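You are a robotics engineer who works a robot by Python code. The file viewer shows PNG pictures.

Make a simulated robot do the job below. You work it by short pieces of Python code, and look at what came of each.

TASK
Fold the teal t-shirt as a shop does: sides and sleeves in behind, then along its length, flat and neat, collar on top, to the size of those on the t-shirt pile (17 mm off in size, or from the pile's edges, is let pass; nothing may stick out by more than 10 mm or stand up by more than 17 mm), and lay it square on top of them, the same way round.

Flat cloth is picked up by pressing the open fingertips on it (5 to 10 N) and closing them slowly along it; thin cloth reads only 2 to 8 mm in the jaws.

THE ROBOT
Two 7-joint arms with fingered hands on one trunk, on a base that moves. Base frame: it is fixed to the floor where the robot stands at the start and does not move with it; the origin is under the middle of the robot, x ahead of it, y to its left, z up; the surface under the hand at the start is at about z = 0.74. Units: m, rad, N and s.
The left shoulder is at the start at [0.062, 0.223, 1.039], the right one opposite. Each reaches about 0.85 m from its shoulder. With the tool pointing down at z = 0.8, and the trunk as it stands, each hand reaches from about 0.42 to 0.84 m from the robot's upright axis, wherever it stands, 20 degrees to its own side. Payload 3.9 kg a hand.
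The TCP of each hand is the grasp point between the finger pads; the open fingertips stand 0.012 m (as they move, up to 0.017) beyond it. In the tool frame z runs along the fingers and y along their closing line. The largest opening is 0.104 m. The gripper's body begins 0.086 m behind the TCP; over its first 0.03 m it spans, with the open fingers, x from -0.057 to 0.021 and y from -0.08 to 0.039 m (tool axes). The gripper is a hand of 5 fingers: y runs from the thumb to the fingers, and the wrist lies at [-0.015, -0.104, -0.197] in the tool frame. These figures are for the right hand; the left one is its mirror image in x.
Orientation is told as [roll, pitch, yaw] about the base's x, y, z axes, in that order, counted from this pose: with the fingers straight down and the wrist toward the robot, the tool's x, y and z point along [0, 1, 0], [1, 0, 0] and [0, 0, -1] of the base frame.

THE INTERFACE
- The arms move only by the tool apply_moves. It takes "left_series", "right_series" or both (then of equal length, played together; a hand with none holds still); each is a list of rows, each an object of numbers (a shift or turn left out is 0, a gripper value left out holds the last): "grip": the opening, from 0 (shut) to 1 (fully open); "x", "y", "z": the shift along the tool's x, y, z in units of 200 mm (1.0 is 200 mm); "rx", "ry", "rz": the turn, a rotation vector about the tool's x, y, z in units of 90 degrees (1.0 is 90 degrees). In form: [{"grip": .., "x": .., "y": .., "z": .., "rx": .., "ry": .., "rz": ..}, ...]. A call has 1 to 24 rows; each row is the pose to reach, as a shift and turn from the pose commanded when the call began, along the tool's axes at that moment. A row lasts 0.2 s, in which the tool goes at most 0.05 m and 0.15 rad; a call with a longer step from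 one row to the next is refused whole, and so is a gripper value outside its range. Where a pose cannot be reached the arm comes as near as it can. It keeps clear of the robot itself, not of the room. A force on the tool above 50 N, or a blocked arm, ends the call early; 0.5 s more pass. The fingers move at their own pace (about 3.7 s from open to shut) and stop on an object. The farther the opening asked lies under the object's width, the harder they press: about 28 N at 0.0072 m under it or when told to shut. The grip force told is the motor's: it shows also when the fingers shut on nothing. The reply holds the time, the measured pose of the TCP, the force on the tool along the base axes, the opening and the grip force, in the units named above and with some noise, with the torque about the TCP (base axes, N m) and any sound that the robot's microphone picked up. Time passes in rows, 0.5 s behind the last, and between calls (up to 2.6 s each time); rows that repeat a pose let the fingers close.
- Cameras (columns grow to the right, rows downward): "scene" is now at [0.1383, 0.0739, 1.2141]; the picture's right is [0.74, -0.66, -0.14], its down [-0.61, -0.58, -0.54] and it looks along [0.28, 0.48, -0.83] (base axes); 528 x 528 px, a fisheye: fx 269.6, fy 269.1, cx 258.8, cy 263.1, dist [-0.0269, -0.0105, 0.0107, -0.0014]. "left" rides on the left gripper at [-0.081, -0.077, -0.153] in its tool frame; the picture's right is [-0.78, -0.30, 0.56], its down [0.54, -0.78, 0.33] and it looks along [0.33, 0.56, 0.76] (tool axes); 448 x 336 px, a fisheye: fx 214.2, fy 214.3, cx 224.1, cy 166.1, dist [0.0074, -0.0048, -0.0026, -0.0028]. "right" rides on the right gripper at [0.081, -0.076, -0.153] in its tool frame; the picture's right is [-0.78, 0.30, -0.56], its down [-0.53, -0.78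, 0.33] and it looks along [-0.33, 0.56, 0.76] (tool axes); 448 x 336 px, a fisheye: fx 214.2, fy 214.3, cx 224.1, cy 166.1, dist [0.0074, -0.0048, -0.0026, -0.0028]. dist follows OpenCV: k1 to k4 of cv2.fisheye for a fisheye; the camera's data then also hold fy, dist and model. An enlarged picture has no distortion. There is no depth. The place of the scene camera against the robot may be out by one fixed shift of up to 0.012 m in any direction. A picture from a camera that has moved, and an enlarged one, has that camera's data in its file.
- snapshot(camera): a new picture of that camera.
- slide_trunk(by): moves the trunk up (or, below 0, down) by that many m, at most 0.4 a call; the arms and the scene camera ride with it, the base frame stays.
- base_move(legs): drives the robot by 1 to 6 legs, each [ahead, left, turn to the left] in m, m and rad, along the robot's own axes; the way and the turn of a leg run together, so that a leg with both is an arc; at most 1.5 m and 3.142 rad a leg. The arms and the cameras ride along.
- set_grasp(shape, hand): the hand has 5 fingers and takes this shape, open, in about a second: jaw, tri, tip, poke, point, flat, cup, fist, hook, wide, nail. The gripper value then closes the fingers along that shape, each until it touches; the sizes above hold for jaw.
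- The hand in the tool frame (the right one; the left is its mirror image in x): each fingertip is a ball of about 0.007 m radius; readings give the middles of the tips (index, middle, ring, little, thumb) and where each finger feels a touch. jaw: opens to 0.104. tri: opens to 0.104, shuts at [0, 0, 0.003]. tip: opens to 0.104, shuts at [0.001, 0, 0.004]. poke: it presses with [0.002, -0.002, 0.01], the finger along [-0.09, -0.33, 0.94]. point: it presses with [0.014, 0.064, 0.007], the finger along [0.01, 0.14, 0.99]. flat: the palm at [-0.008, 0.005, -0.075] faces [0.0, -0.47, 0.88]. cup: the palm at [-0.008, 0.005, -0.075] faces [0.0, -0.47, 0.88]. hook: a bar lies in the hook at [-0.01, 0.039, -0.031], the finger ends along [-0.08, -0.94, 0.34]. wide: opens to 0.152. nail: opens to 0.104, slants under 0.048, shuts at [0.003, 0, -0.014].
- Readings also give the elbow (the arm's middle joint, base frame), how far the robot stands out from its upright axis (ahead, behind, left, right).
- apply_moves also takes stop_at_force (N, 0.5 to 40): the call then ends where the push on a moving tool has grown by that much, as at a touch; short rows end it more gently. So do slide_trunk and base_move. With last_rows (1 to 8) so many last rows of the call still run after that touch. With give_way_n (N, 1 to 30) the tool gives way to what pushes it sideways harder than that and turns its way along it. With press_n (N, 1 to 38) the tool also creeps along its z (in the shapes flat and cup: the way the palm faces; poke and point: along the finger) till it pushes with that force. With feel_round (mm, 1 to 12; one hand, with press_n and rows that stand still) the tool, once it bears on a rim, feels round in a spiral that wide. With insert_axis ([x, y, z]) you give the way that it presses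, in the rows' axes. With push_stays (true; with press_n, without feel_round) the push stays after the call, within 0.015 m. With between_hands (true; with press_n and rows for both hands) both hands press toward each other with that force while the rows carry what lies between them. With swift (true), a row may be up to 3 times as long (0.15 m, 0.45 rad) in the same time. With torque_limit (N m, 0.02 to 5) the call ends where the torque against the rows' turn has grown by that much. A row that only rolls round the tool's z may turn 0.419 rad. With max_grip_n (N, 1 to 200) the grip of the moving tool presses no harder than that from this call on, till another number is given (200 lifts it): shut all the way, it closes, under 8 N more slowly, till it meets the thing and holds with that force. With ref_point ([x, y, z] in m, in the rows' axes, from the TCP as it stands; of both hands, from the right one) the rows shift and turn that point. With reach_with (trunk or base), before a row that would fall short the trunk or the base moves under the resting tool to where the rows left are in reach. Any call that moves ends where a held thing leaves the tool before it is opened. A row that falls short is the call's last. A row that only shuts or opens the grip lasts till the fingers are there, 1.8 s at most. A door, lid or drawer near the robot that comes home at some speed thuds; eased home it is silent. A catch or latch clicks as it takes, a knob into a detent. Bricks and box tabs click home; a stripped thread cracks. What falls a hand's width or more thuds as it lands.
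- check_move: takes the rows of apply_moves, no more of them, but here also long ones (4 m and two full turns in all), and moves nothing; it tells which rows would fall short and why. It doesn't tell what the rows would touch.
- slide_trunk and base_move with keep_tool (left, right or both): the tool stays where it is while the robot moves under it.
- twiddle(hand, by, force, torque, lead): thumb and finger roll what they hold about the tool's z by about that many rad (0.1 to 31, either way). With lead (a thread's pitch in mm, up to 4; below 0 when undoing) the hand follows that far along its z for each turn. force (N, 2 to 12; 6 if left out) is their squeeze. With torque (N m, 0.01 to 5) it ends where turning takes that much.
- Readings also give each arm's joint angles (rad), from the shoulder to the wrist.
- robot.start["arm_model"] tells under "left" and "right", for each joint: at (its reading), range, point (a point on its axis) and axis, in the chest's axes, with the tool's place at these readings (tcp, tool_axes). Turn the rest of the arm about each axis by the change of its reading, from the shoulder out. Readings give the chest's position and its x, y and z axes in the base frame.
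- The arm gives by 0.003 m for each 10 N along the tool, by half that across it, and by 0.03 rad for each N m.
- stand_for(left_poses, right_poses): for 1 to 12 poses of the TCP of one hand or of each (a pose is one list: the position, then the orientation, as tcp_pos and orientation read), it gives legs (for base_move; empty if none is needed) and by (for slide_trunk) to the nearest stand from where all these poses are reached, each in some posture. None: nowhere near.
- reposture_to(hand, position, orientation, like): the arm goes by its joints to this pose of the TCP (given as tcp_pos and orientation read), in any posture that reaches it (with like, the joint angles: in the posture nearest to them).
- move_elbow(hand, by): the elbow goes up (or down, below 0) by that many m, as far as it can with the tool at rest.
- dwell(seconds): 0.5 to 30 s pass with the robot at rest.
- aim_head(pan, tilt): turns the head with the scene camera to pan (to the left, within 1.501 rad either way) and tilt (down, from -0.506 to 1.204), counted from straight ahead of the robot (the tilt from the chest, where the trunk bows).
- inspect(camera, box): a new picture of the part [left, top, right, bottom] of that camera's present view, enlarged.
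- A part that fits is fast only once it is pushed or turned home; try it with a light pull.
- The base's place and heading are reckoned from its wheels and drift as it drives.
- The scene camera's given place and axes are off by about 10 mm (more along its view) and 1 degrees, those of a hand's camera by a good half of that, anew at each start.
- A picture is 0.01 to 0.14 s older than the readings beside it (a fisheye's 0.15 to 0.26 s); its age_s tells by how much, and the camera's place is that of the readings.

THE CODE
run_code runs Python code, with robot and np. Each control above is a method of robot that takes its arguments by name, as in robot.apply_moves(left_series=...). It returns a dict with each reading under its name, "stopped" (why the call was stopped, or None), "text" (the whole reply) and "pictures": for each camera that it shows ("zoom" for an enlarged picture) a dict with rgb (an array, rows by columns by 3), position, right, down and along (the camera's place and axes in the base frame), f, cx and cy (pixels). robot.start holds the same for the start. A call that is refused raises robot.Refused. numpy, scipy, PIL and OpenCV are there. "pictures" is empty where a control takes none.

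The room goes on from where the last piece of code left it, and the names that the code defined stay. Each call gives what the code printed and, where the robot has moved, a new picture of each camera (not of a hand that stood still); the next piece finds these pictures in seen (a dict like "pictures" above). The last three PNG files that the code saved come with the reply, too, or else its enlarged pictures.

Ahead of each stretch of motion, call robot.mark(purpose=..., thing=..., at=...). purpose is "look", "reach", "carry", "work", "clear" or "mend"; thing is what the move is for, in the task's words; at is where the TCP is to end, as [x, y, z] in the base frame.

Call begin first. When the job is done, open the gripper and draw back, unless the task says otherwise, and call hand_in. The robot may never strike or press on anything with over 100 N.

Request:
begin()

```text
The code runs in /workdir/runs/start0.
clock: 0.0
left_tcp_pos: [0.3999, 0.4618, 1.0486]
left_orientation: [-0.002, 0.004, 0.0]
left_ft_force: [0.0, 0.0, 0.0]
left_torque: [0.0, 0.0, 0.0]
left_gripper_width: 0.1036
left_gripper_force: 0.0
left_shape: jaw
left_fingertips: [[-0.0062, 0.0579, 0.0037], [0.0107, 0.0584, 0.0037], [0.0279, 0.0604, 0.0007], [0.0429, 0.0569, -0.0189], [0.0006, -0.0588, 0.0024]]
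left_joint angles: [0.611, 1.566, 0.307, 1.892, 1.595, -1.66, 0.321]
left_elbow: [0.078, 0.551, 1.051]
right_tcp_pos: [0.3694, 0.0153, 1.0623]
right_orientation: [0.0, 0.0, 0.0]
right_ft_force: [0.0, 0.0, 0.0]
right_torque: [0.0, 0.0, 0.0]
right_gripper_width: 0.1036
right_gripper_force: 0.1
right_shape: jaw
right_fingertips: [[0.006, 0.0577, 0.0033], [-0.0115, 0.06, 0.0038], [-0.0278, 0.0593, 0.0], [-0.0425, 0.057, -0.0186], [0.0004, -0.0593, 0.0028]]
right_joint angles: [2.433, 0.302, -1.421, 2.009, 1.669, -1.7, 1.717]
right_elbow: [0.308, -0.301, 1.242]
trunk travel left (down, up): [-0.165, 0.226]
robot x, y, heading: [-0.0033, -0.0005, 0.008]
stands out: [0.48, 0.43, 0.61, 0.36]
chest position: [0.0236, 0.0022, 1.0459]
chest axes: [[0.9832, -0.0004, -0.1827], [0.0, 1.0, -0.0021], [0.1827, 0.002, 0.9832]]
head pan, tilt: [0.855, 0.871]
at 0 s; pictures: scene, right, left
```

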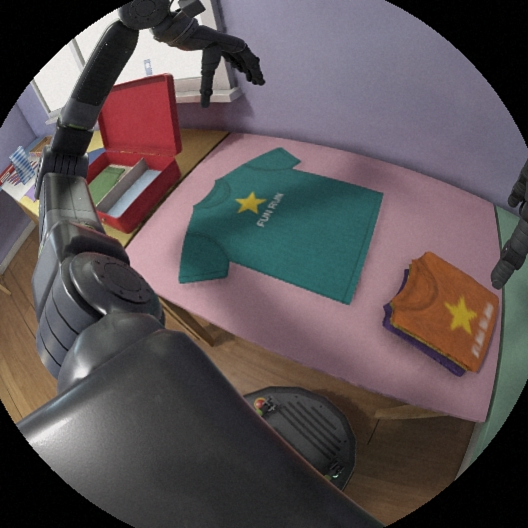

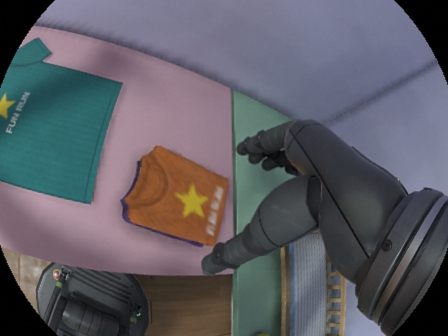

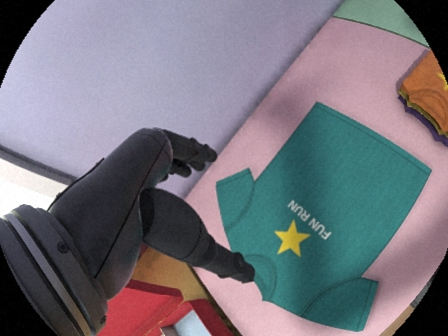

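```python
import numpy as np, cv2, json
from PIL import Image
S=robot.start
print(S.keys())
for k,v in S['pictures'].items():
    print(k,{a:(b if a!='rgb' else b.shape) for a,b in v.items()})
print(S['arm_model'])
z=robot.inspect(camera='scene',box=[160,120,400,320])
print({a:(b if a!='rgb' else b.shape) for a,b in z['pictures']['zoom'].items()})
z1=z['pictures']['zoom']
z=robot.inspect(camera='scene',box=[370,240,510,380]); z2=z['pictures']['zoom']
z=robot.inspect(camera='right',box=[110,135,240,265]); z3=z['pictures']['zoom']
```

```text
dict_keys(['stopped', 'text', 'clock', 'left_tcp_pos', 'left_orientation', 'left_ft_force', 'left_torque', 'left_gripper_width', 'left_gripper_force', 'left_shape', 'left_fingertips', 'left_joint angles', 'left_elbow', 'right_tcp_pos', 'right_orientation', 'right_ft_force', 'right_torque', 'right_gripper_width', 'right_gripper_force', 'right_shape', 'right_fingertips', 'right_joint angles', 'right_elbow', 'trunk travel left (down, up)', 'robot x, y, heading', 'stands out', 'chest position', 'chest axes', 'head pan, tilt', 'pictures', 'arm_model'])
scene {'position': array([0.1383, 0.0739, 1.2141]), 'right': array([ 0.7424, -0.6559, -0.1366]), 'down': array([-0.6109, -0.579 , -0.54  ]), 'along': array([ 0.2751,  0.4843, -0.8305]), 'f': 269.6, 'cx': 258.8, 'cy': 263.1, 'fy': 269.1, 'dist': array([-0.0269, -0.0105,  0.0107, -0.0014]), 'model': 'fisheye', 'age_s': 0.256, 'rgb': (528, 528, 3)}
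right {'position': array([0.2923, 0.0966, 1.215 ]), 'right': array([ 0.2952, -0.7768,  0.5562]), 'down': array([-0.7777, -0.5336, -0.3324]), 'along': array([ 0.5549, -0.3344, -0.7617]), 'f': 214.2, 'cx': 224.1, 'cy': 166.1, 'fy': 214.3, 'dist': array([ 0.0074, -0.0048, -0.0026, -0.0028]), 'model': 'fisheye', 'age_s': 0.169, 'rgb': (336, 448, 3)}
left {'position': array([0.3233, 0.3813, 1.2018]), 'right': array([-0.2989, -0.7758, -0.5557]), 'down': array([-0.777 ,  0.5359, -0.3304]), 'along': array([ 0.5541,  0.333 , -0.763 ]), 'f': 214.2, 'cx': 224.1, 'cy': 166.1, 'fy': 214.3, 'dist': array([ 0.0074, -0.0048, -0.0026, -0.0028]), 'model': 'fisheye', 'age_s': 0.232, 'rgb': (336, 448, 3)}
{'left': {'at': [0.61017, 1.56539, 0.30753, 1.89246, 1.59436, -1.65928, 0.32062], 'range': [[-1.15192, 2.96706], [-0.40143, 2.56563], [-2.56563, 2.56563], [0.03491, 2.51327], [-2.86234, 2.86234], [-2.00713, 2.00713], [-3.00197, 3.00197]], 'point': [[0.039, 0.1514, 0.0008], [0.039, 0.2209, 0.0009], [0.0392, 0.3192, 0.0007], [0.052, 0.5485, 0.016], [0.1115, 0.5369, 0.0941], [0.2298, 0.472, 0.2493], [0.2702, 0.4721, 0.212]], 'axis': [[0.0004, -1.0, -0.002], [0.819, -0.0009, 0.5737], [-0.0028, -1.0, 0.0025], [0.7947, -0.0037, -0.607], [-0.575, 0.3159, -0.7548], [-0.2132, -0.9484, -0.2345], [-0.736, -0.0019, 0.6769]], 'slides': [False, False, False, False, False, False, False], 'tcp': [0.3681, 0.4575, 0.0741], 'tool_axes': [[-0.0001, 1.0, 0.0027], [0.9836, -0.0004, 0.1804], [0.1804, 0.0026, -0.9836]]}, 'right': {'at': [2.43316, 0.30142, -1.4207, 2.00957, 1.66836, -1.70065, 1.71828], 'range': [[-1.15192, 2.96706], [-0.40143, 2.56563], [-2.56563, 2.56563], [0.03491, 2.51327], [-2.86234, 2.86234], [-2.00713, 2.00713], [-3.00197, 3.00197]], 'point': [[0.0391, -0.1557, 0.0002], [0.0391, -0.2252, 0.0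], [0.1001, -0.2545, 0.0713], [0.244, -0.304, 0.244], [0.2371, -0.2064, 0.2583], [0.1972, -0.0047, 0.2549], [0.2378, -0.0046, 0.2178]], 'axis': [[0.0004, -1.0, -0.002], [0.7599, 0.0016, -0.65], [0.6208, -0.2981, 0.7251], [-0.7802, -0.1443, 0.6087], [-0.1942, 0.9808, -0.0165], [0.6678, 0.1445, 0.7302], [0.7377, 0.0027, -0.6752]], 'slides': [False, False, False, False, False, False, False], 'tcp': [0.3359, 0.0109, 0.0801], 'tool_axes': [[-0.0004, 1.0, 0.0036], [0.9832, -0.0003, 0.1828], [0.1828, 0.0036, -0.9831]]}}
{'position': array([0.1383, 0.0739, 1.2141]), 'right': array([ 0.7424, -0.6559, -0.1366]), 'down': array([-0.6109, -0.579 , -0.54  ]), 'along': array([ 0.2751,  0.4843, -0.8305]), 'f': 479.5, 'cx': 208.3, 'cy': 368.3, 'age_s': 0.256, 'rgb': (528, 528, 3)}
at 0 s; pictures: 002_zoom.png, 003_zoom.png, 004_zoom.png
```

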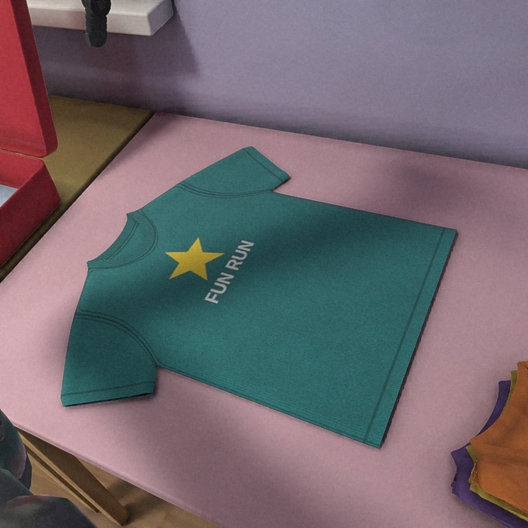

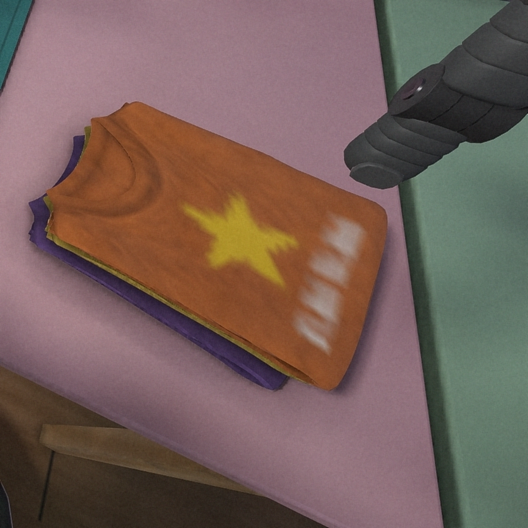

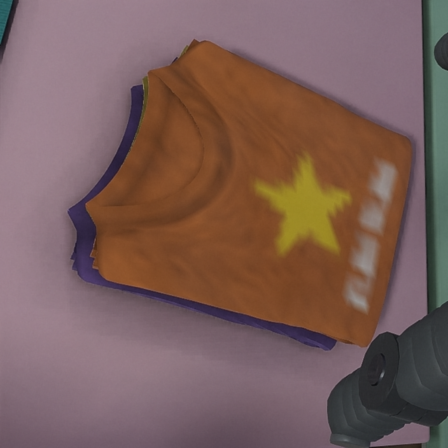

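```python
def proj(c,P):
    P=np.asarray(P,float); d=P-c['position']
    x=d@c['right']; y=d@c['down']; z=d@c['along']
    fy=c.get('fy',c['f'])
    if c.get('model')=='fisheye':
        r=np.hypot(x,y); th=np.arctan2(r,z); k=c['dist']
        td=th*(1+k[0]*th**2+k[1]*th**4+k[2]*th**6+k[3]*th**8)
        s=td/np.maximum(r,1e-9)
        u=c['cx']+c['f']*x*s; v=c['cy']+fy*y*s
        u=np.where(th>1.4,-1e4,u)
        return np.stack([u,v],-1)
    u=c['cx']+c['f']*x/z; v=c['cy']+fy*y/z
    return np.stack([np.where(z>0,u,-1e4),v],-1)
def ray(c,u,v):
    fy=c.get('fy',c['f'])
    x=(u-c['cx'])/c['f']; y=(v-c['cy'])/fy
    if c.get('model')=='fisheye':
        td=np.hypot(x,y); th=td; k=c['dist']
        for i in range(20):
            th=td/(1+k[0]*th**2+k[1]*th**4+k[2]*th**6+k[3]*th**8)
        s=np.sin(th)/max(td,1e-9); d=x*s*c['right']+y*s*c['down']+np.cos(th)*c['along']
    else: d=x*c['right']+y*c['down']+c['along']
    return d/np.linalg.norm(d)
def onz(c,u,v,z):
    d=ray(c,u,v); return c['position']+d*(z-c['position'][2])/d[2]
def tri(obs):
    A=np.zeros((3,3)); b=np.zeros(3)
    for c,u,v in obs:
        d=ray(c,u,v); M=np.eye(3)-np.outer(d,d); A+=M; b+=M@c['position']
    P=np.linalg.solve(A,b)
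    return P,[round(float(np.linalg.norm(np.cross(P-c['position'],ray(c,u,v)))),4) for c,u,v in obs]
def ortho(c,z,xr=(0.15,0.9),yr=(-0.3,0.85),res=0.001,grid=0.05,name=None):
    xs=np.arange(xr[1],xr[0],-res); ys=np.arange(yr[1],yr[0],-res)
    X,Y=np.meshgrid(xs,ys,indexing='ij')
    uv=proj(c,np.stack([X,Y,np.full_like(X,z)],-1)).astype(np.float32)
    im=cv2.remap(c['rgb'],uv[...,0],uv[...,1],cv2.INTER_CUBIC)
    if grid:
        ov=im.copy()
        for x in np.arange(np.ceil(xr[0]/grid)*grid,xr[1],grid):
            r=int(round((xr[1]-x)/res)); cv2.line(ov,(0,r),(im.shape[1],r),(255,255,255),1)
        for y in np.arange(np.ceil(yr[0]/grid)*grid,yr[1],grid):
            q=int(round((yr[1]-y)/res)); cv2.line(ov,(q,0),(q,im.shape[0]),(255,255,255),1)
        im=cv2.addWeighted(ov,0.25,im,0.75,0)
        for x in np.arange(np.ceil(xr[0]/grid)*grid,xr[1],grid):
            r=int(round((xr[1]-x)/res)); cv2.putText(im,'%.2f'%x,(0,r),0,0.4,(255,255,0),1)
        for y in np.arange(np.ceil(yr[0]/grid)*grid,yr[1],grid):
            q=int(round((yr[1]-y)/res)); cv2.putText(im,'%.2f'%y,(q-14,12),0,0.38,(255,255,0),1)
    if name: Image.fromarray(im).save(name)
    return im
P0=S['pictures']
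sc,rc,lc=P0['scene'],P0['right'],P0['left']
for nm,o in dict(hemfar=[(sc,383,193),(rc,122,83),(lc,317,101)],hemnear=[(sc,351,304),(rc,91,203),(lc,431,171)],star=[(sc,250,203),(rc,3,104),(lc,291,238)],ostar=[(sc,461,316),(rc,192,202)],farsl=[(sc,281,148),(rc,38,38),(lc,216,183)]).items():
    print(nm,tri(o))
for k in P0: ortho(P0[k],0.74,name='o_%s.png'%k)
```

```text
hemfar (array([0.66816595, 0.26997792, 0.74035245]), [0.0044, 0.0073, 0.0061])
hemnear (array([0.35867818, 0.14842946, 0.73216614]), [0.003, 0.008, 0.0079])
star (array([0.40468497, 0.4971656 , 0.74088648]), [0.0071, 0.012, 0.0065])
ostar (array([ 0.47490976, -0.04977661,  0.77595903]), [0.0027, 0.0027])
farsl (array([0.64232842, 0.63138018, 0.72813393]), [0.0057, 0.008, 0.007])
at 0 s; pictures: o_scene.png, o_right.png, o_left.png
```

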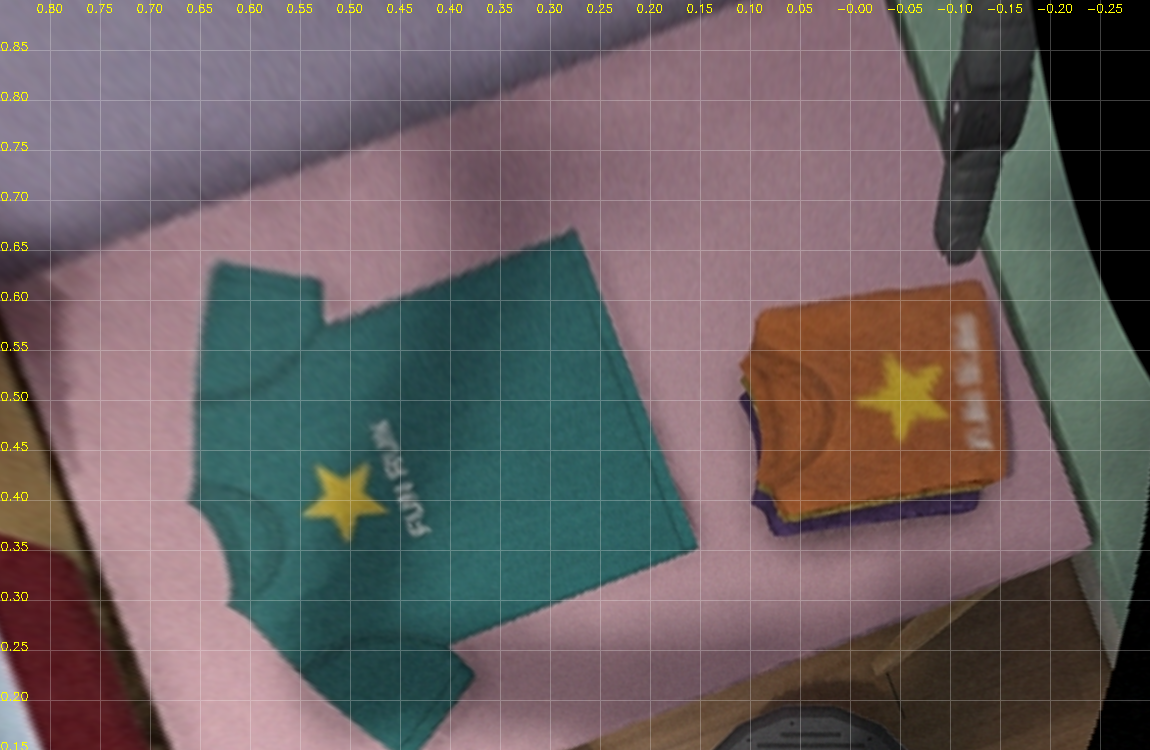

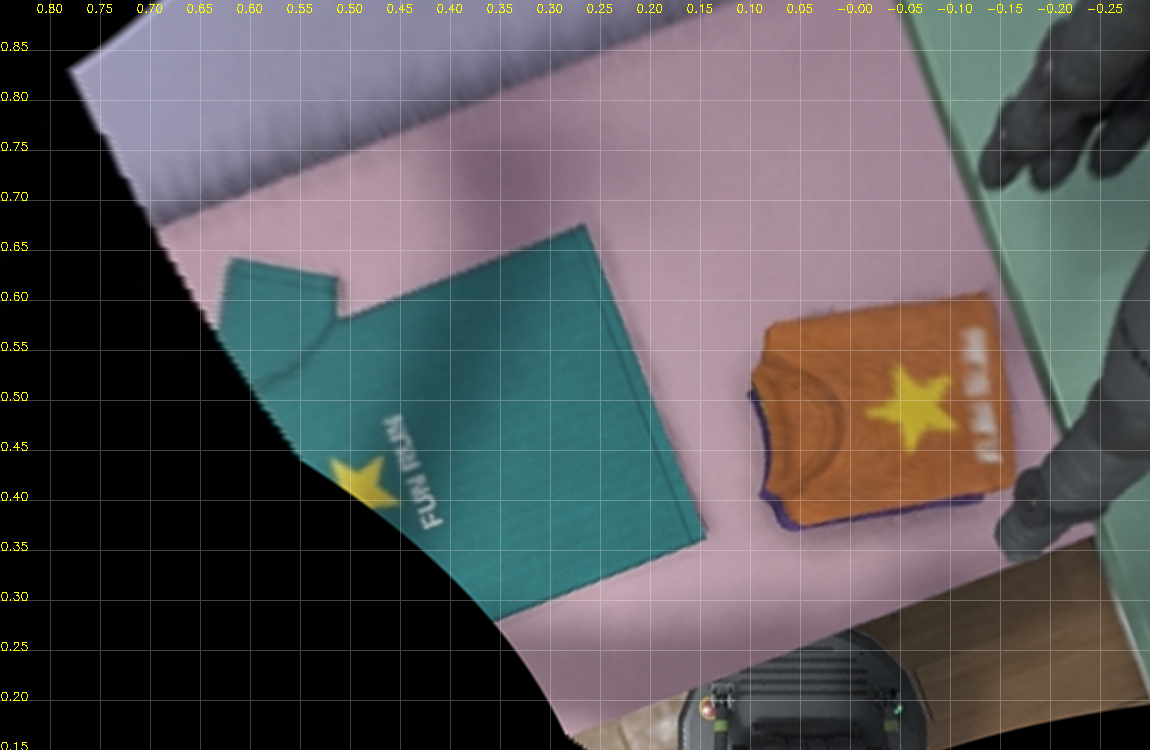

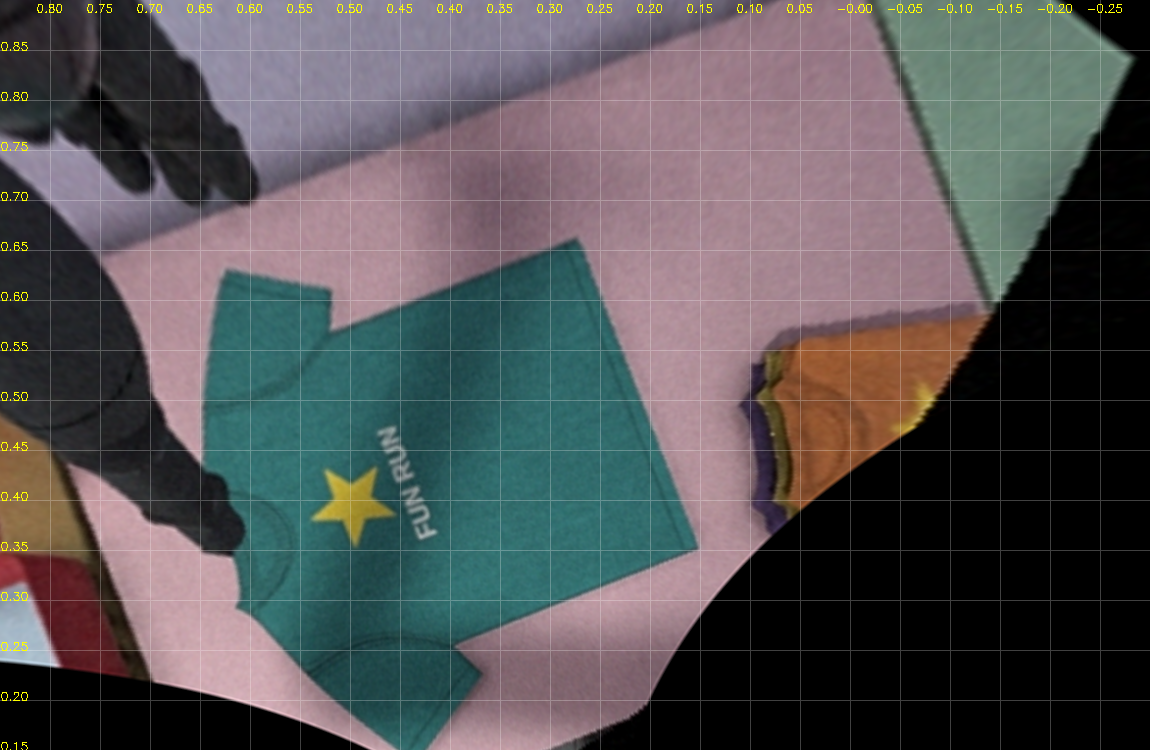

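```python
TH=np.radians(20.7)
ea=np.array([np.cos(TH),np.sin(TH),0]); el=np.array([-np.sin(TH),np.cos(TH),0]); ez=np.array([0,0,1.])
def T2B(a,l,z): return a*ea+l*el+z*ez
def B2T(p): p=np.asarray(p); return np.stack([p@ea,p@el,p[...,2]],-1)
def orthoT(c,z,ar=(0.2,0.92),lr=(-0.4,0.7),res=0.001,grid=0.05,name=None,pts=None):
    xs=np.arange(ar[1],ar[0],-res); ys=np.arange(lr[1],lr[0],-res)
    X,Y=np.meshgrid(xs,ys,indexing='ij')
    P=X[...,None]*ea+Y[...,None]*el+z*ez
    uv=proj(c,P).astype(np.float32)
    im=cv2.remap(c['rgb'],uv[...,0],uv[...,1],cv2.INTER_CUBIC)
    if grid:
        ov=im.copy()
        A=np.arange(np.ceil(ar[0]/grid)*grid,ar[1],grid); L=np.arange(np.ceil(lr[0]/grid)*grid,lr[1],grid)
        for x in A:
            r=int(round((ar[1]-x)/res)); cv2.line(ov,(0,r),(im.shape[1],r),(255,255,255),1)
        for y in L:
            q=int(round((lr[1]-y)/res)); cv2.line(ov,(q,0),(q,im.shape[0]),(255,255,255),1)
        im=cv2.addWeighted(ov,0.22,im,0.78,0)
        for x in A:
            r=int(round((ar[1]-x)/res)); cv2.putText(im,'%.2f'%x,(0,r),0,0.4,(255,255,0),1)
        for y in L:
            q=int(round((lr[1]-y)/res)); cv2.putText(im,'%.2f'%y,(q-14,12),0,0.38,(255,255,0),1)
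    if pts is not None:
        for p in pts: cv2.circle(im,(int(round((lr[1]-p[1])/res)),int(round((ar[1]-p[0])/res))),3,(255,0,0),-1)
    if name: Image.fromarray(im).save(name)
    return im
orthoT(sc,0.74,ar=(-0.5,1.1),lr=(-0.9,1.4),res=0.002,grid=0.1,name='a.png')
orthoT(rc,0.74,ar=(-0.5,1.1),lr=(-1.3,1.0),res=0.002,grid=0.1,name='b.png')
orthoT(lc,0.74,ar=(-0.5,1.1),lr=(-0.9,1.4),res=0.002,grid=0.1,name='c.png');
```

```text
at 0 s; pictures: a.png, b.png, c.png
```

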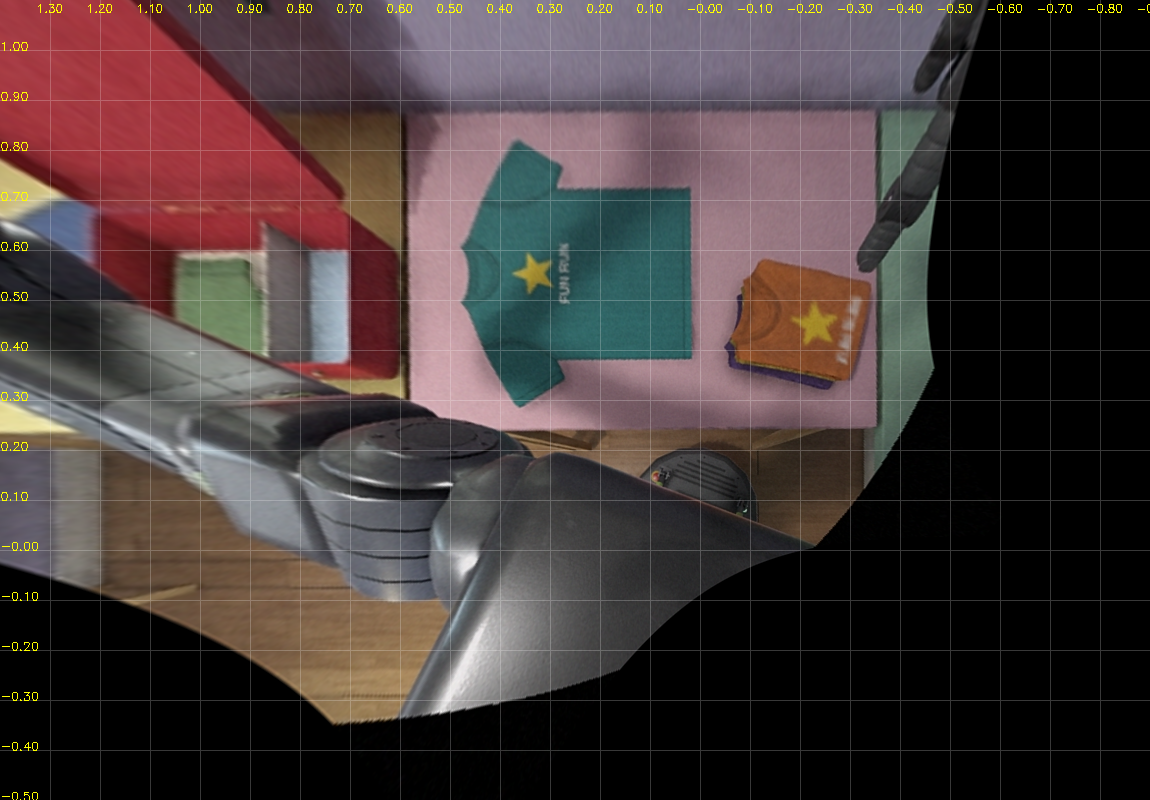

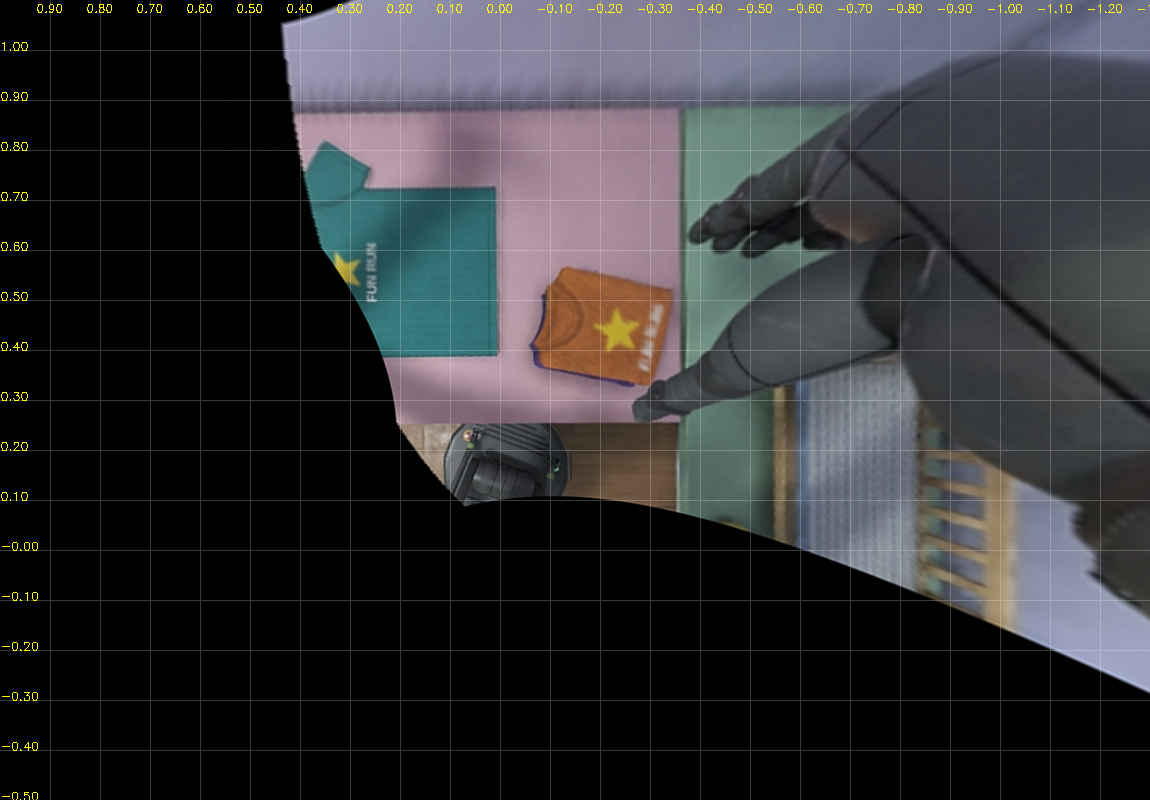

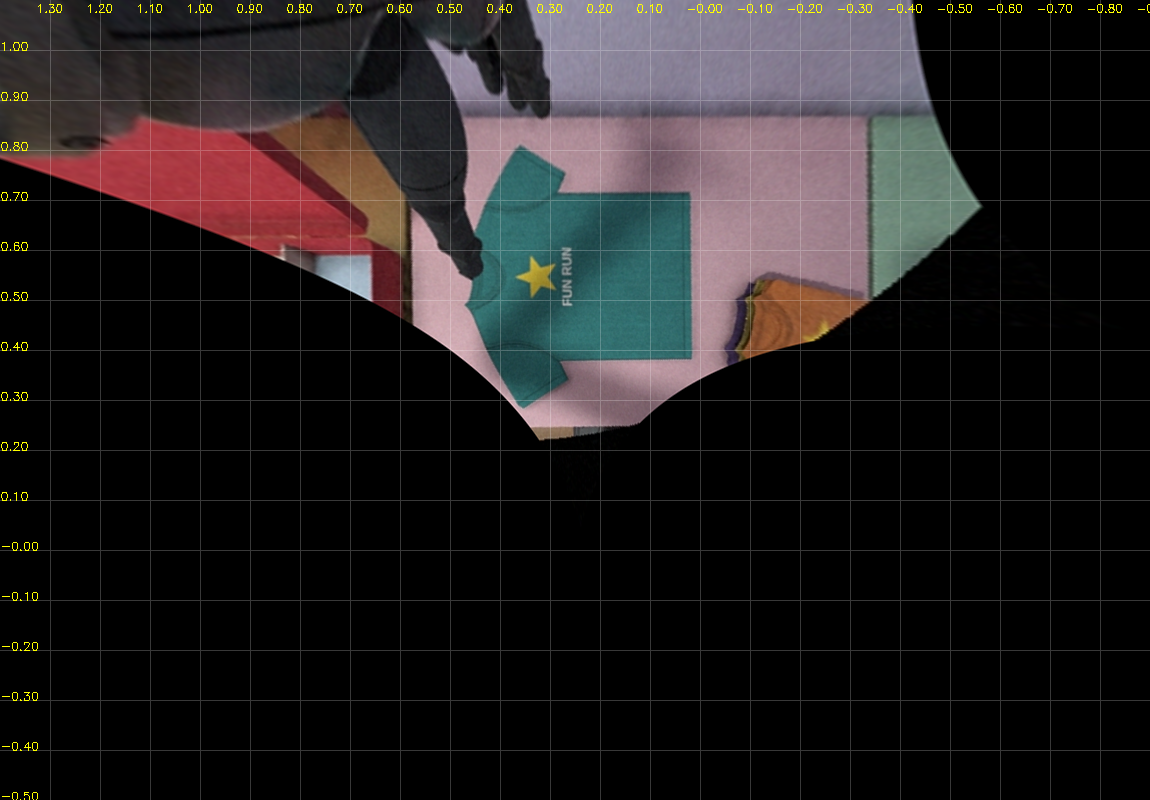

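```python
z=robot.inspect(camera='scene',box=[0,20,260,280]); z4=z['pictures']['zoom']
z=robot.inspect(camera='right',box=[170,130,376,336]); z5=z['pictures']['zoom']
z=robot.inspect(camera='scene',box=[170,240,250,320]); z6=z['pictures']['zoom']
```

```text
at 0 s; pictures: 005_zoom.png, 006_zoom.png, 007_zoom.png
```

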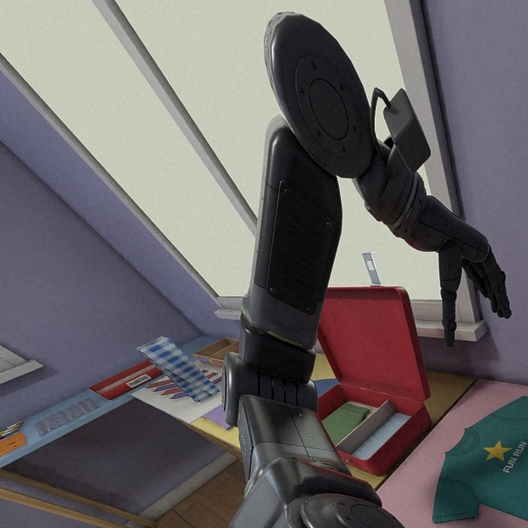

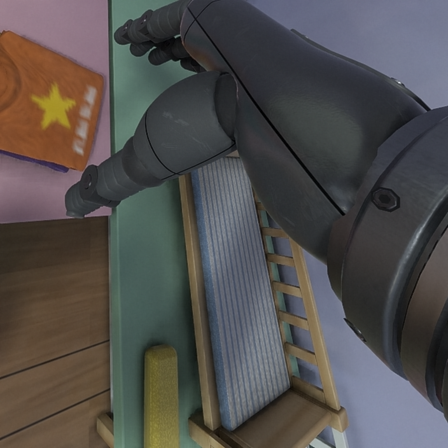

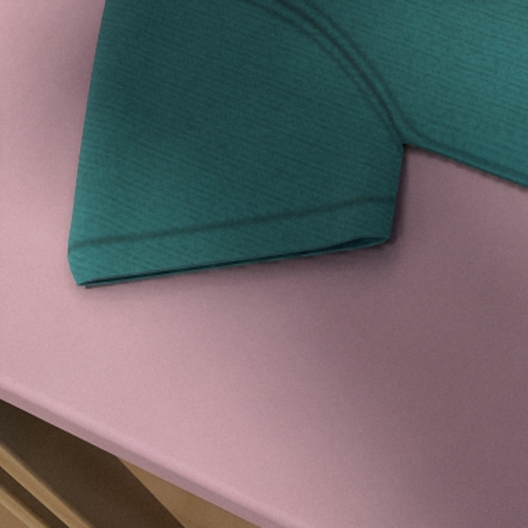

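```python
z=robot.inspect(camera='scene',box=[310,240,390,320]); z7=z['pictures']['zoom']
z=robot.inspect(camera='scene',box=[180,160,260,240]); z8=z['pictures']['zoom']
z=robot.inspect(camera='right',box=[55,140,130,215]); z9=z['pictures']['zoom']
```

```text
at 0 s; pictures: 008_zoom.png, 009_zoom.png, 010_zoom.png
```

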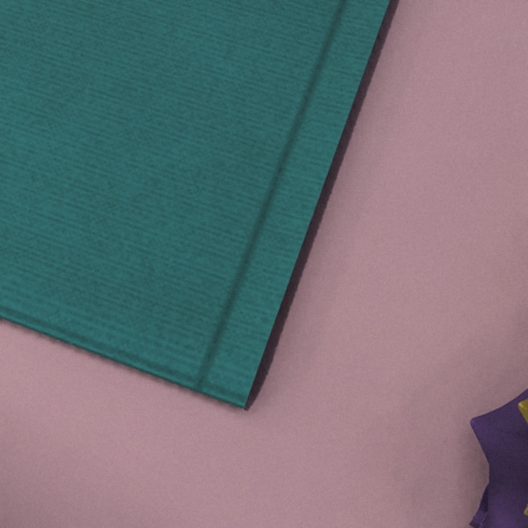

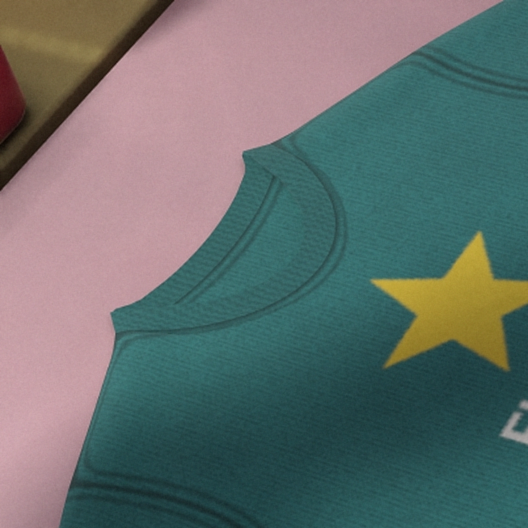

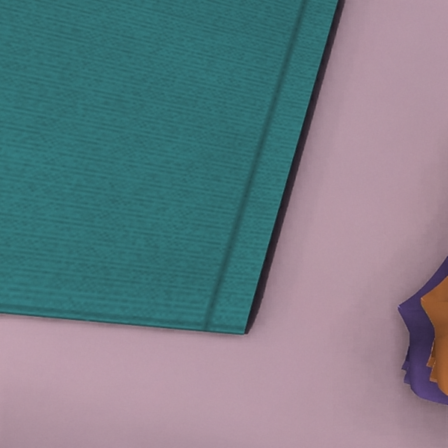

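```python
z=robot.inspect(camera='left',box=[378,50,448,140]); z10=z['pictures']['zoom']
z=robot.inspect(camera='left',box=[235,240,315,320]); z11=z['pictures']['zoom']
z=robot.inspect(camera='scene',box=[378,250,458,340]); z12=z['pictures']['zoom']
```

```text
at 0 s; pictures: 011_zoom.png, 012_zoom.png, 013_zoom.png
```

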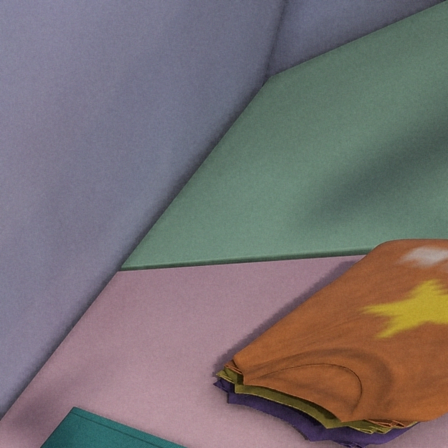

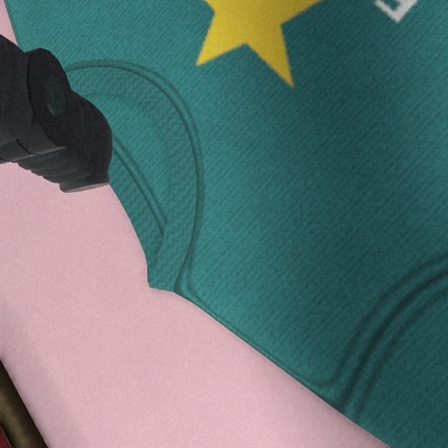

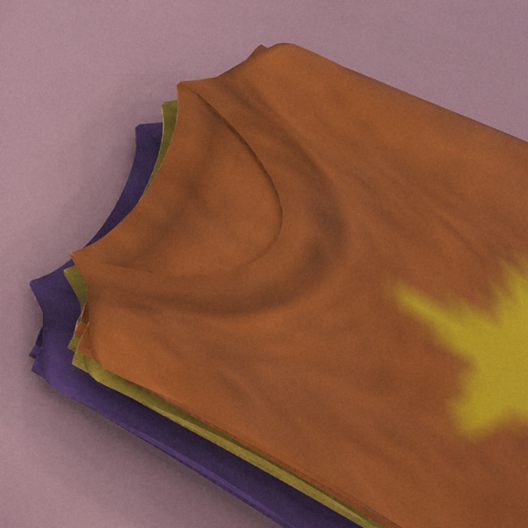

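```python
orthoT(z1,0.74,ar=(0.25,0.86),lr=(-0.03,0.53),res=0.0006,grid=0.05,name='a.png')
# pile corners
o=dict(colfar=[(z12,179,83),(z3,149,72)],colnear=[(z12,71,253),(z3,86,204),(z10,336,421)],
 pfar=[(z12,137,124),(z3,132,87)],pnear=[(z12,30,281),(z3,68,213),(z10,303,443)],
 star=[(z2,284,284),(z3,339,254)],star2=[(z2,183,208),(z3,255,181)])
for k,v in o.items():
    P,e=tri(v); print(k,B2T(P).round(4),e)
for k,v in dict(hem=[(z7,246,408),(z9,245,333)],col=[(z8,111,314),(z11,148,286)]).items():
    P,e=tri(v); print(k,B2T(P).round(4),e,[B2T(onz(c,u,w,0.74)).round(4) for c,u,w in v])
orthoT(z2,0.778,ar=(0.28,0.6),lr=(-0.36,-0.02),res=0.0005,grid=0.02,name='b.png')
orthoT(z3,0.778,ar=(0.28,0.6),lr=(-0.36,-0.02),res=0.0005,grid=0.02,name='c.png');
```

```text
colfar [ 0.5088 -0.0831  0.7768] [0.0045, 0.0045]
colnear [ 0.4051 -0.0584  0.7769] [0.0039, 0.0062, 0.0041]
pfar [ 0.5136 -0.0803  0.7316] [0.0048, 0.0048]
pnear [ 0.4093 -0.053   0.729 ] [0.0046, 0.0069, 0.0056]
star [ 0.3913 -0.2387  0.7899] [0.0038, 0.0038]
star2 [ 0.4437 -0.1751  0.768 ] [0.0036, 0.0036]
hem [0.3931 0.0102 0.7159] [0.0046, 0.0046] [array([0.3824, 0.015 , 0.74  ]), array([0.3882, 0.0047, 0.74  ])]
col [0.4886 0.4688 0.7471] [0.0002, 0.0002] [array([0.4935, 0.4758, 0.74  ]), array([0.4895, 0.4721, 0.74  ])]
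at 0 s; pictures: a.png, b.png, c.png
```

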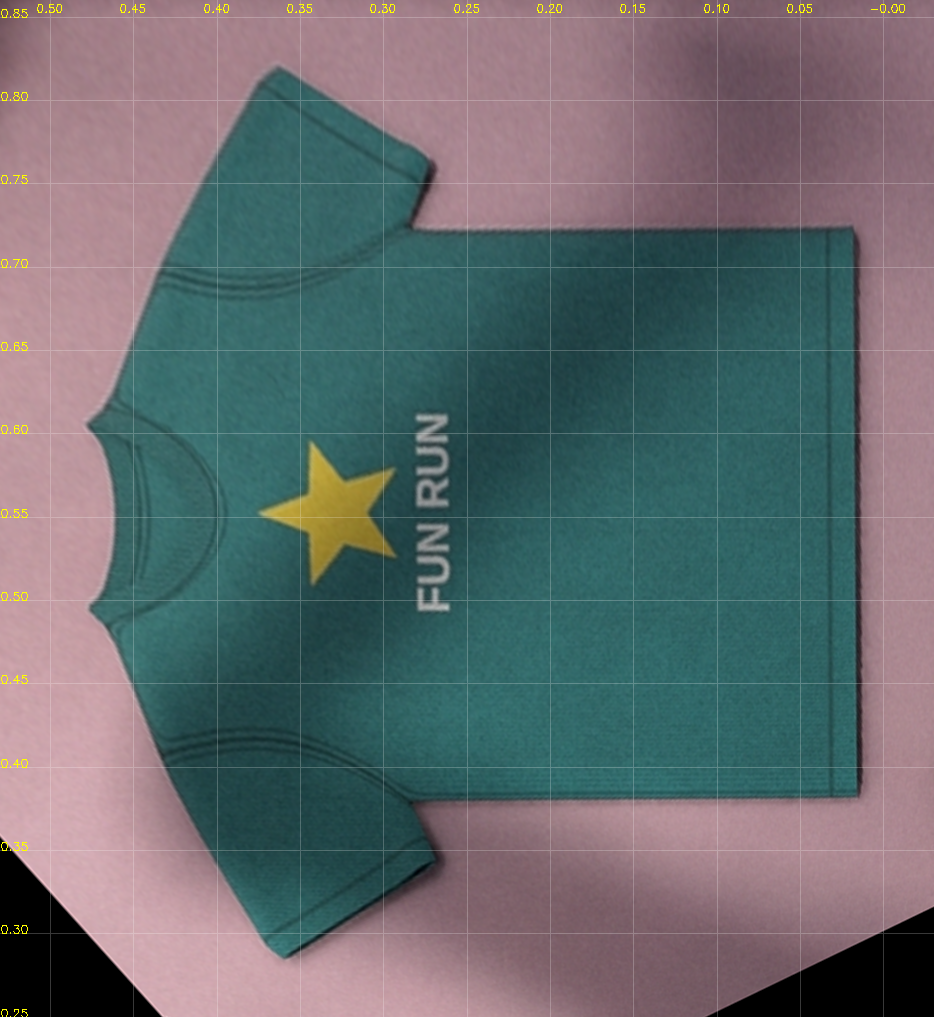

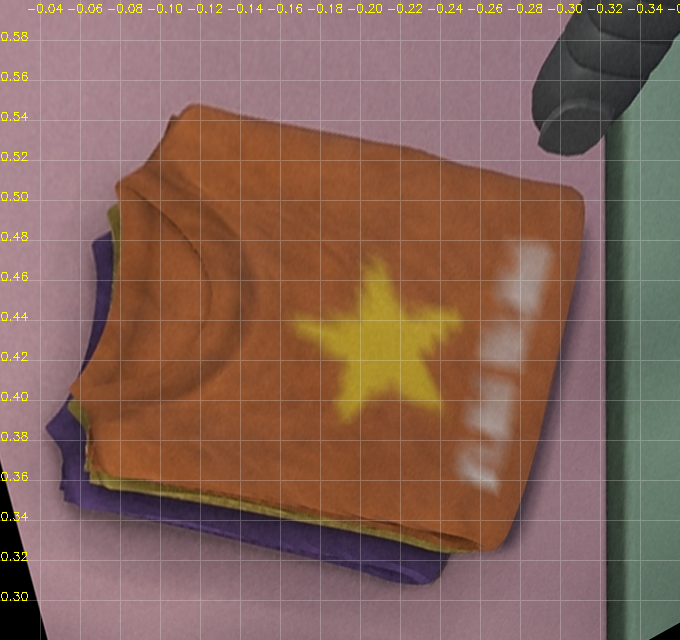

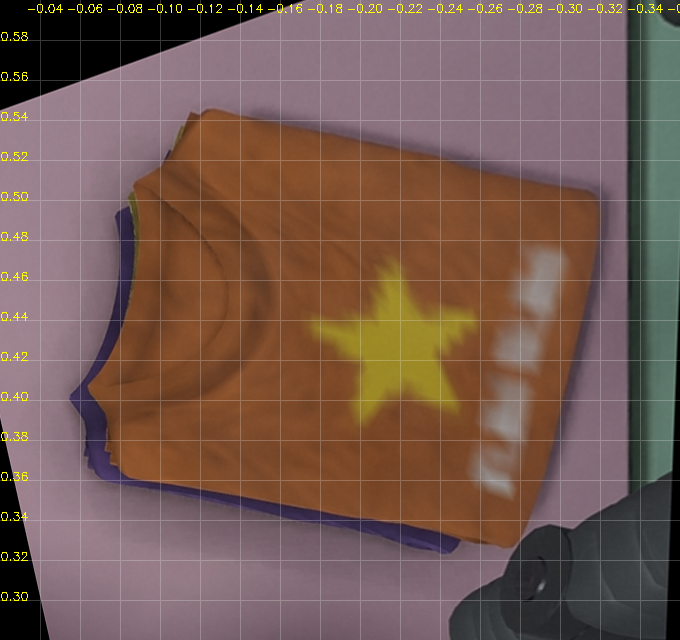

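```python
from scipy.spatial.transform import Rotation as Ro, Slerp
from scipy.optimize import least_squares
AM=S['arm_model']
R0=np.array([[0,1,0],[1,0,0],[0,0,-1.]]).T   # columns = tool axes
def rot(ax,a): return Ro.from_rotvec(np.asarray(ax,float)/np.linalg.norm(ax)*a).as_matrix()
def Rz(a): return rot([0,0,1],a)
def Rrpy(o): return Ro.from_euler('xyz',o).as_matrix()@R0
def rpy(R): return Ro.from_matrix(R@R0.T).as_euler('xyz')
def fk(h,q):
    m=AM[h]; R=np.eye(3); t=np.zeros(3); pts=[];axs=[]
    for i in range(7):
        p=np.array(m['point'][i]); ax=np.array(m['axis'][i]); ax=ax/np.linalg.norm(ax)
        pts.append(R@p+t); axs.append(R@ax)
        a=q[i]-m['at'][i]; K=np.array([[0,-ax[2],ax[1]],[ax[2],0,-ax[0]],[-ax[1],ax[0],0]])
        Ri=np.eye(3)+np.sin(a)*K+(1-np.cos(a))*K@K
        t=R@(p-Ri@p)+t; R=R@Ri
    return R@np.array(m['tcp'])+t, R@np.array(m['tool_axes']).T, np.array(pts), np.array(axs)
Cp0=np.array(S['chest position']); CR0=np.array(S['chest axes']).T
for h in ['left','right']:
    p,R,pts,axs=fk(h,S[h+'_joint angles']); print(Cp0+CR0@p,S[h+'_tcp_pos'],rpy(CR0@R)); print((Cp0+pts@CR0.T).round(3)); print('flange axis in tool',(R.T@axs[6]).round(3), (R.T@(pts[6]-p)).round(3),(R.T@(pts[5]-p)).round(3))
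def chest_for(ar,lr,phi,dz=0):
    Rb=Rz(TH+np.radians(phi)); return T2B(ar,lr,0)+Rb@np.array([0.027,0.002,1.046+dz]), Rb@Rz(-0.008)@CR0
def toolR(yaw,pitch=0,roll=0):
    # table-frame yaw; pitch>0: fingers point forward; roll>0: fingers point to the left
    return Rz(TH+np.radians(yaw))@rot([0,1,0],-np.radians(pitch))@rot([1,0,0],np.radians(roll))@R0
def ik(h,p,R,q0,ch,it=60,center=0.0):
    Cp,CR=ch; pc=CR.T@(p-Cp); Rc=CR.T@R; q=np.array(q0,float); rg=np.array(AM[h]['range'])
    for k in range(it):
        pp,RR,pts,axs=fk(h,q)
        e=np.r_[pc-pp,0.3*Ro.from_matrix(Rc@RR.T).as_rotvec()]
        J=np.r_[np.cross(axs,pp-pts).T,0.3*axs.T]
        Jp=J.T@np.linalg.inv(J@J.T+1e-4*np.eye(6))
        dq=Jp@e
        if center:
            u=(q-rg.mean(1))/(np.diff(rg,axis=1)[:,0]/2)
            dq+=(np.eye(7)-Jp@J)@(-center*u**5)
        m=np.abs(dq).max()
        if m>0.3: dq*=0.3/m
        q=np.clip(q+dq,rg[:,0]+0.01,rg[:,1]-0.01)
        if m<1e-4: break
    return q,np.linalg.norm(e)
def margin(h,q):
    rg=np.array(AM[h]['range']); return np.minimum(q-rg[:,0],rg[:,1]-q)
ch=chest_for(-0.03,0.23,0)
for h,l in [('left',0.43),('right',0.04)]:
    q,e=ik(h,T2B(0.645,l,0.752),toolR(0),S[h+'_joint angles'],ch,center=0.3,it=150)
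    print(h,q.round(2),round(e,4),B2T(ch[0]+ch[1]@fk(h,q)[2][3]).round(3))
```

```text
[0.39884813 0.45979387 1.05071797] [0.3999, 0.4618, 1.0486] [0.00031775 0.00292056 0.00021043]
[[0.062 0.154 1.039]
 [0.062 0.223 1.039]
 [0.062 0.321 1.039]
 [0.078 0.551 1.051]
 [0.15  0.539 1.117]
 [0.295 0.475 1.248]
 [0.328 0.475 1.204]]
flange axis in tool [ 0.    -0.602 -0.799] [ 0.015 -0.071 -0.153] [ 0.015 -0.104 -0.197]
[0.36860072 0.01304335 1.06325123] [0.3694, 0.0153, 1.0623] [1.67195725e-03 9.43518015e-04 7.08378220e-05]
[[ 0.062 -0.154  1.039]
 [ 0.062 -0.223  1.039]
 [ 0.135 -0.252  1.098]
 [ 0.308 -0.302  1.242]
 [ 0.304 -0.204  1.257]
 [ 0.264 -0.002  1.261]
 [ 0.297 -0.002  1.217]]
flange axis in tool [-0.     0.602  0.799] [-0.015 -0.071 -0.153] [-0.015 -0.104 -0.197]
left [-1.13  2.56  0.82  1.39  1.24 -0.62  1.2 ] 0.0446 [0.314 0.619 1.097]
right [ 1.37  0.58 -1.23  1.36  0.79 -1.15  0.8 ] 0.0 [ 0.299 -0.158  0.94 ]
at 0 s; pictures: none, as the robot has not moved
```

```python
ST=dict(S)
def cur(h): return np.array(ST[h+'_tcp_pos']),Rrpy(ST[h+'_orientation'])
def mkrows(p0,R0_,poses,grips=None):
    rows=[]
    for i,(p,R) in enumerate(poses):
        d=R0_.T@(p-p0)/0.2; rv=Ro.from_matrix(R0_.T@R).as_rotvec()/(np.pi/2)
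        r=dict(x=float(d[0]),y=float(d[1]),z=float(d[2]),rx=float(rv[0]),ry=float(rv[1]),rz=float(rv[2]))
        if grips is not None and grips[i] is not None: r['grip']=float(np.clip(grips[i],0,1))
        rows.append(r)
    return rows
def asif(stand,pose):
    ar,lr,phi,dz=stand; x,y,hd=ST['robot x, y, heading']
    Rb=Rz(TH+np.radians(phi)); Rc=Rz(hd); M=Rc@Rb.T
    return np.array([x,y,-dz])+M@(pose[0]-T2B(ar,lr,0)), M@pose[1]
def chk(stand,L,Rr):
    kw={}
    for h,ps in (('left',L),('right',Rr)):
        if ps:
            if stand is not None: ps=[asif(stand,p) for p in ps]
            kw[h+'_series']=mkrows(*cur(h),ps)
    try: r=robot.check_move(**kw)
    except robot.Refused as e: return 'REFUSED '+str(e)
    return r['text']
def pair(a,l,z,fr,sep,toe=0,pitch=0,rollout=0):
    d=np.array([-np.sin(np.radians(fr)),np.cos(np.radians(fr))])*sep/2
    return (T2B(a+d[0],l+d[1],z),toolR(fr-toe,pitch,-rollout)),(T2B(a-d[0],l-d[1],z),toolR(fr+toe,pitch,rollout))
def chkp(stand,seq):
    ps=[pair(*s) for s in seq]
    return chk(stand,[p[0] for p in ps],[p[1] for p in ps])
print(chkp((0,0.235,0,0),[(0.5,0.235,0.95,0,0.39),(0.645,0.235,0.752,0,0.39),(0.70,0.235,0.95,0,0.39),(0.72,0.235,1.12,0,0.39),(0.72,0.1,1.12,-45,0.39),(0.46,0.33,0.76,-45,0.39,0,25)]))
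for sep,toe in [(0.15,0),(0.15,15),(0.15,25),(0.15,35),(0.17,15),(0.13,45)]:
    print(sep,toe,chkp((0,0.235,0,0),[(0.5,0.235,0.95,0,0.39),(0.55,0.235,0.76,0,0.3,toe),(0.55,0.235,0.76,0,sep,toe)]))
```

```text
left hand would fall short: row 5, 6 (row 5: the arm is stretched; short by 0.208 m and 0.698 rad; another posture of the arm reaches the last pose; with reach_with the robot looks for a place from which the rows are in reach)
right hand would fall short: row 6 (row 6: joint 6, 7 at its end (1 is at the shoulder); short by 0.086 m and 0.07 rad; the last pose is in reach with the trunk moved by 0.1 m; with reach_with the robot looks for a place from which the rows are in reach)
left fingertips at the last pose, as now bent (base frame): [[0.627, 0.194, 0.783], [0.639, 0.205, 0.783], [0.651, 0.218, 0.787], [0.654, 0.236, 0.803], [0.555, 0.273, 0.735]]
right fingertips at the last pose, as now bent (base frame): [[0.361, -0.075, 0.783], [0.35, -0.088, 0.782], [0.337, -0.099, 0.786], [0.319, -0.103, 0.802], [0.281, -0.005, 0.734]]
0.15 0 every row is in reach
left fingertips at the last pose, as now bent (base frame): [[0.604, 0.073, 0.758], [0.605, 0.09, 0.757], [0.605, 0.107, 0.761], [0.602, 0.122, 0.78], [0.487, 0.078, 0.759]]
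right fingertips at the last pose, as now bent (base frame): [[0.604, -0.066, 0.758], [0.606, -0.083, 0.757], [0.606, -0.1, 0.761], [0.604, -0.115, 0.78], [0.487, -0.073, 0.759]]
0.15 15 every row is in reach
left fingertips at the last pose, as now bent (base frame): [[0.6, 0.058, 0.758], [0.606, 0.074, 0.757], [0.611, 0.09, 0.761], [0.612, 0.105, 0.78], [0.489, 0.093, 0.759]]
right fingertips at the last pose, as now bent (base frame): [[0.601, -0.051, 0.758], [0.606, -0.067, 0.757], [0.611, -0.083, 0.761], [0.613, -0.098, 0.78], [0.49, -0.088, 0.759]]
0.15 25 every row is in reach
left fingertips at the last pose, as now bent (base frame): [[0.596, 0.049, 0.758], [0.604, 0.064, 0.757], [0.612, 0.079, 0.761], [0.615, 0.094, 0.78], [0.492, 0.103, 0.759]]
right fingertips at the last pose, as now bent (base frame): [[0.596, -0.042, 0.758], [0.604, -0.057, 0.757], [0.612, -0.072, 0.761], [0.616, -0.086, 0.78], [0.493, -0.097, 0.759]]
0.15 35 every row is in reach
left fingertips at the last pose, as now bent (base frame): [[0.59, 0.04, 0.758], [0.6, 0.054, 0.757], [0.611, 0.067, 0.761], [0.617, 0.081, 0.78], [0.497, 0.112, 0.759]]
right fingertips at the last pose, as now bent (base frame): [[0.59, -0.034, 0.758], [0.601, -0.047, 0.757], [0.611, -0.061, 0.761], [0.618, -0.074, 0.78], [0.498, -0.106, 0.759]]
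0.17 15 every row is in reach
left fingertips at the last pose, as now bent (base frame): [[0.6, 0.068, 0.758], [0.606, 0.084, 0.757], [0.611, 0.1, 0.761], [0.612, 0.115, 0.78], [0.489, 0.103, 0.759]]
right fingertips at the last pose, as now bent (base frame): [[0.601, -0.061, 0.758], [0.606, -0.077, 0.757], [0.611, -0.093, 0.761], [0.613, -0.108, 0.78], [0.49, -0.098, 0.759]]
0.13 45 every row is in reach
left fingertips at the last pose, as now bent (base frame): [[0.583, 0.023, 0.758], [0.596, 0.035, 0.757], [0.608, 0.046, 0.761], [0.617, 0.059, 0.78], [0.504, 0.11, 0.759]]
right fingertips at the last pose, as now bent (base frame): [[0.583, -0.017, 0.758], [0.596, -0.028, 0.757], [0.608, -0.04, 0.761], [0.617, -0.052, 0.78], [0.505, -0.104, 0.759]]
at 0 s; pictures: scene
```

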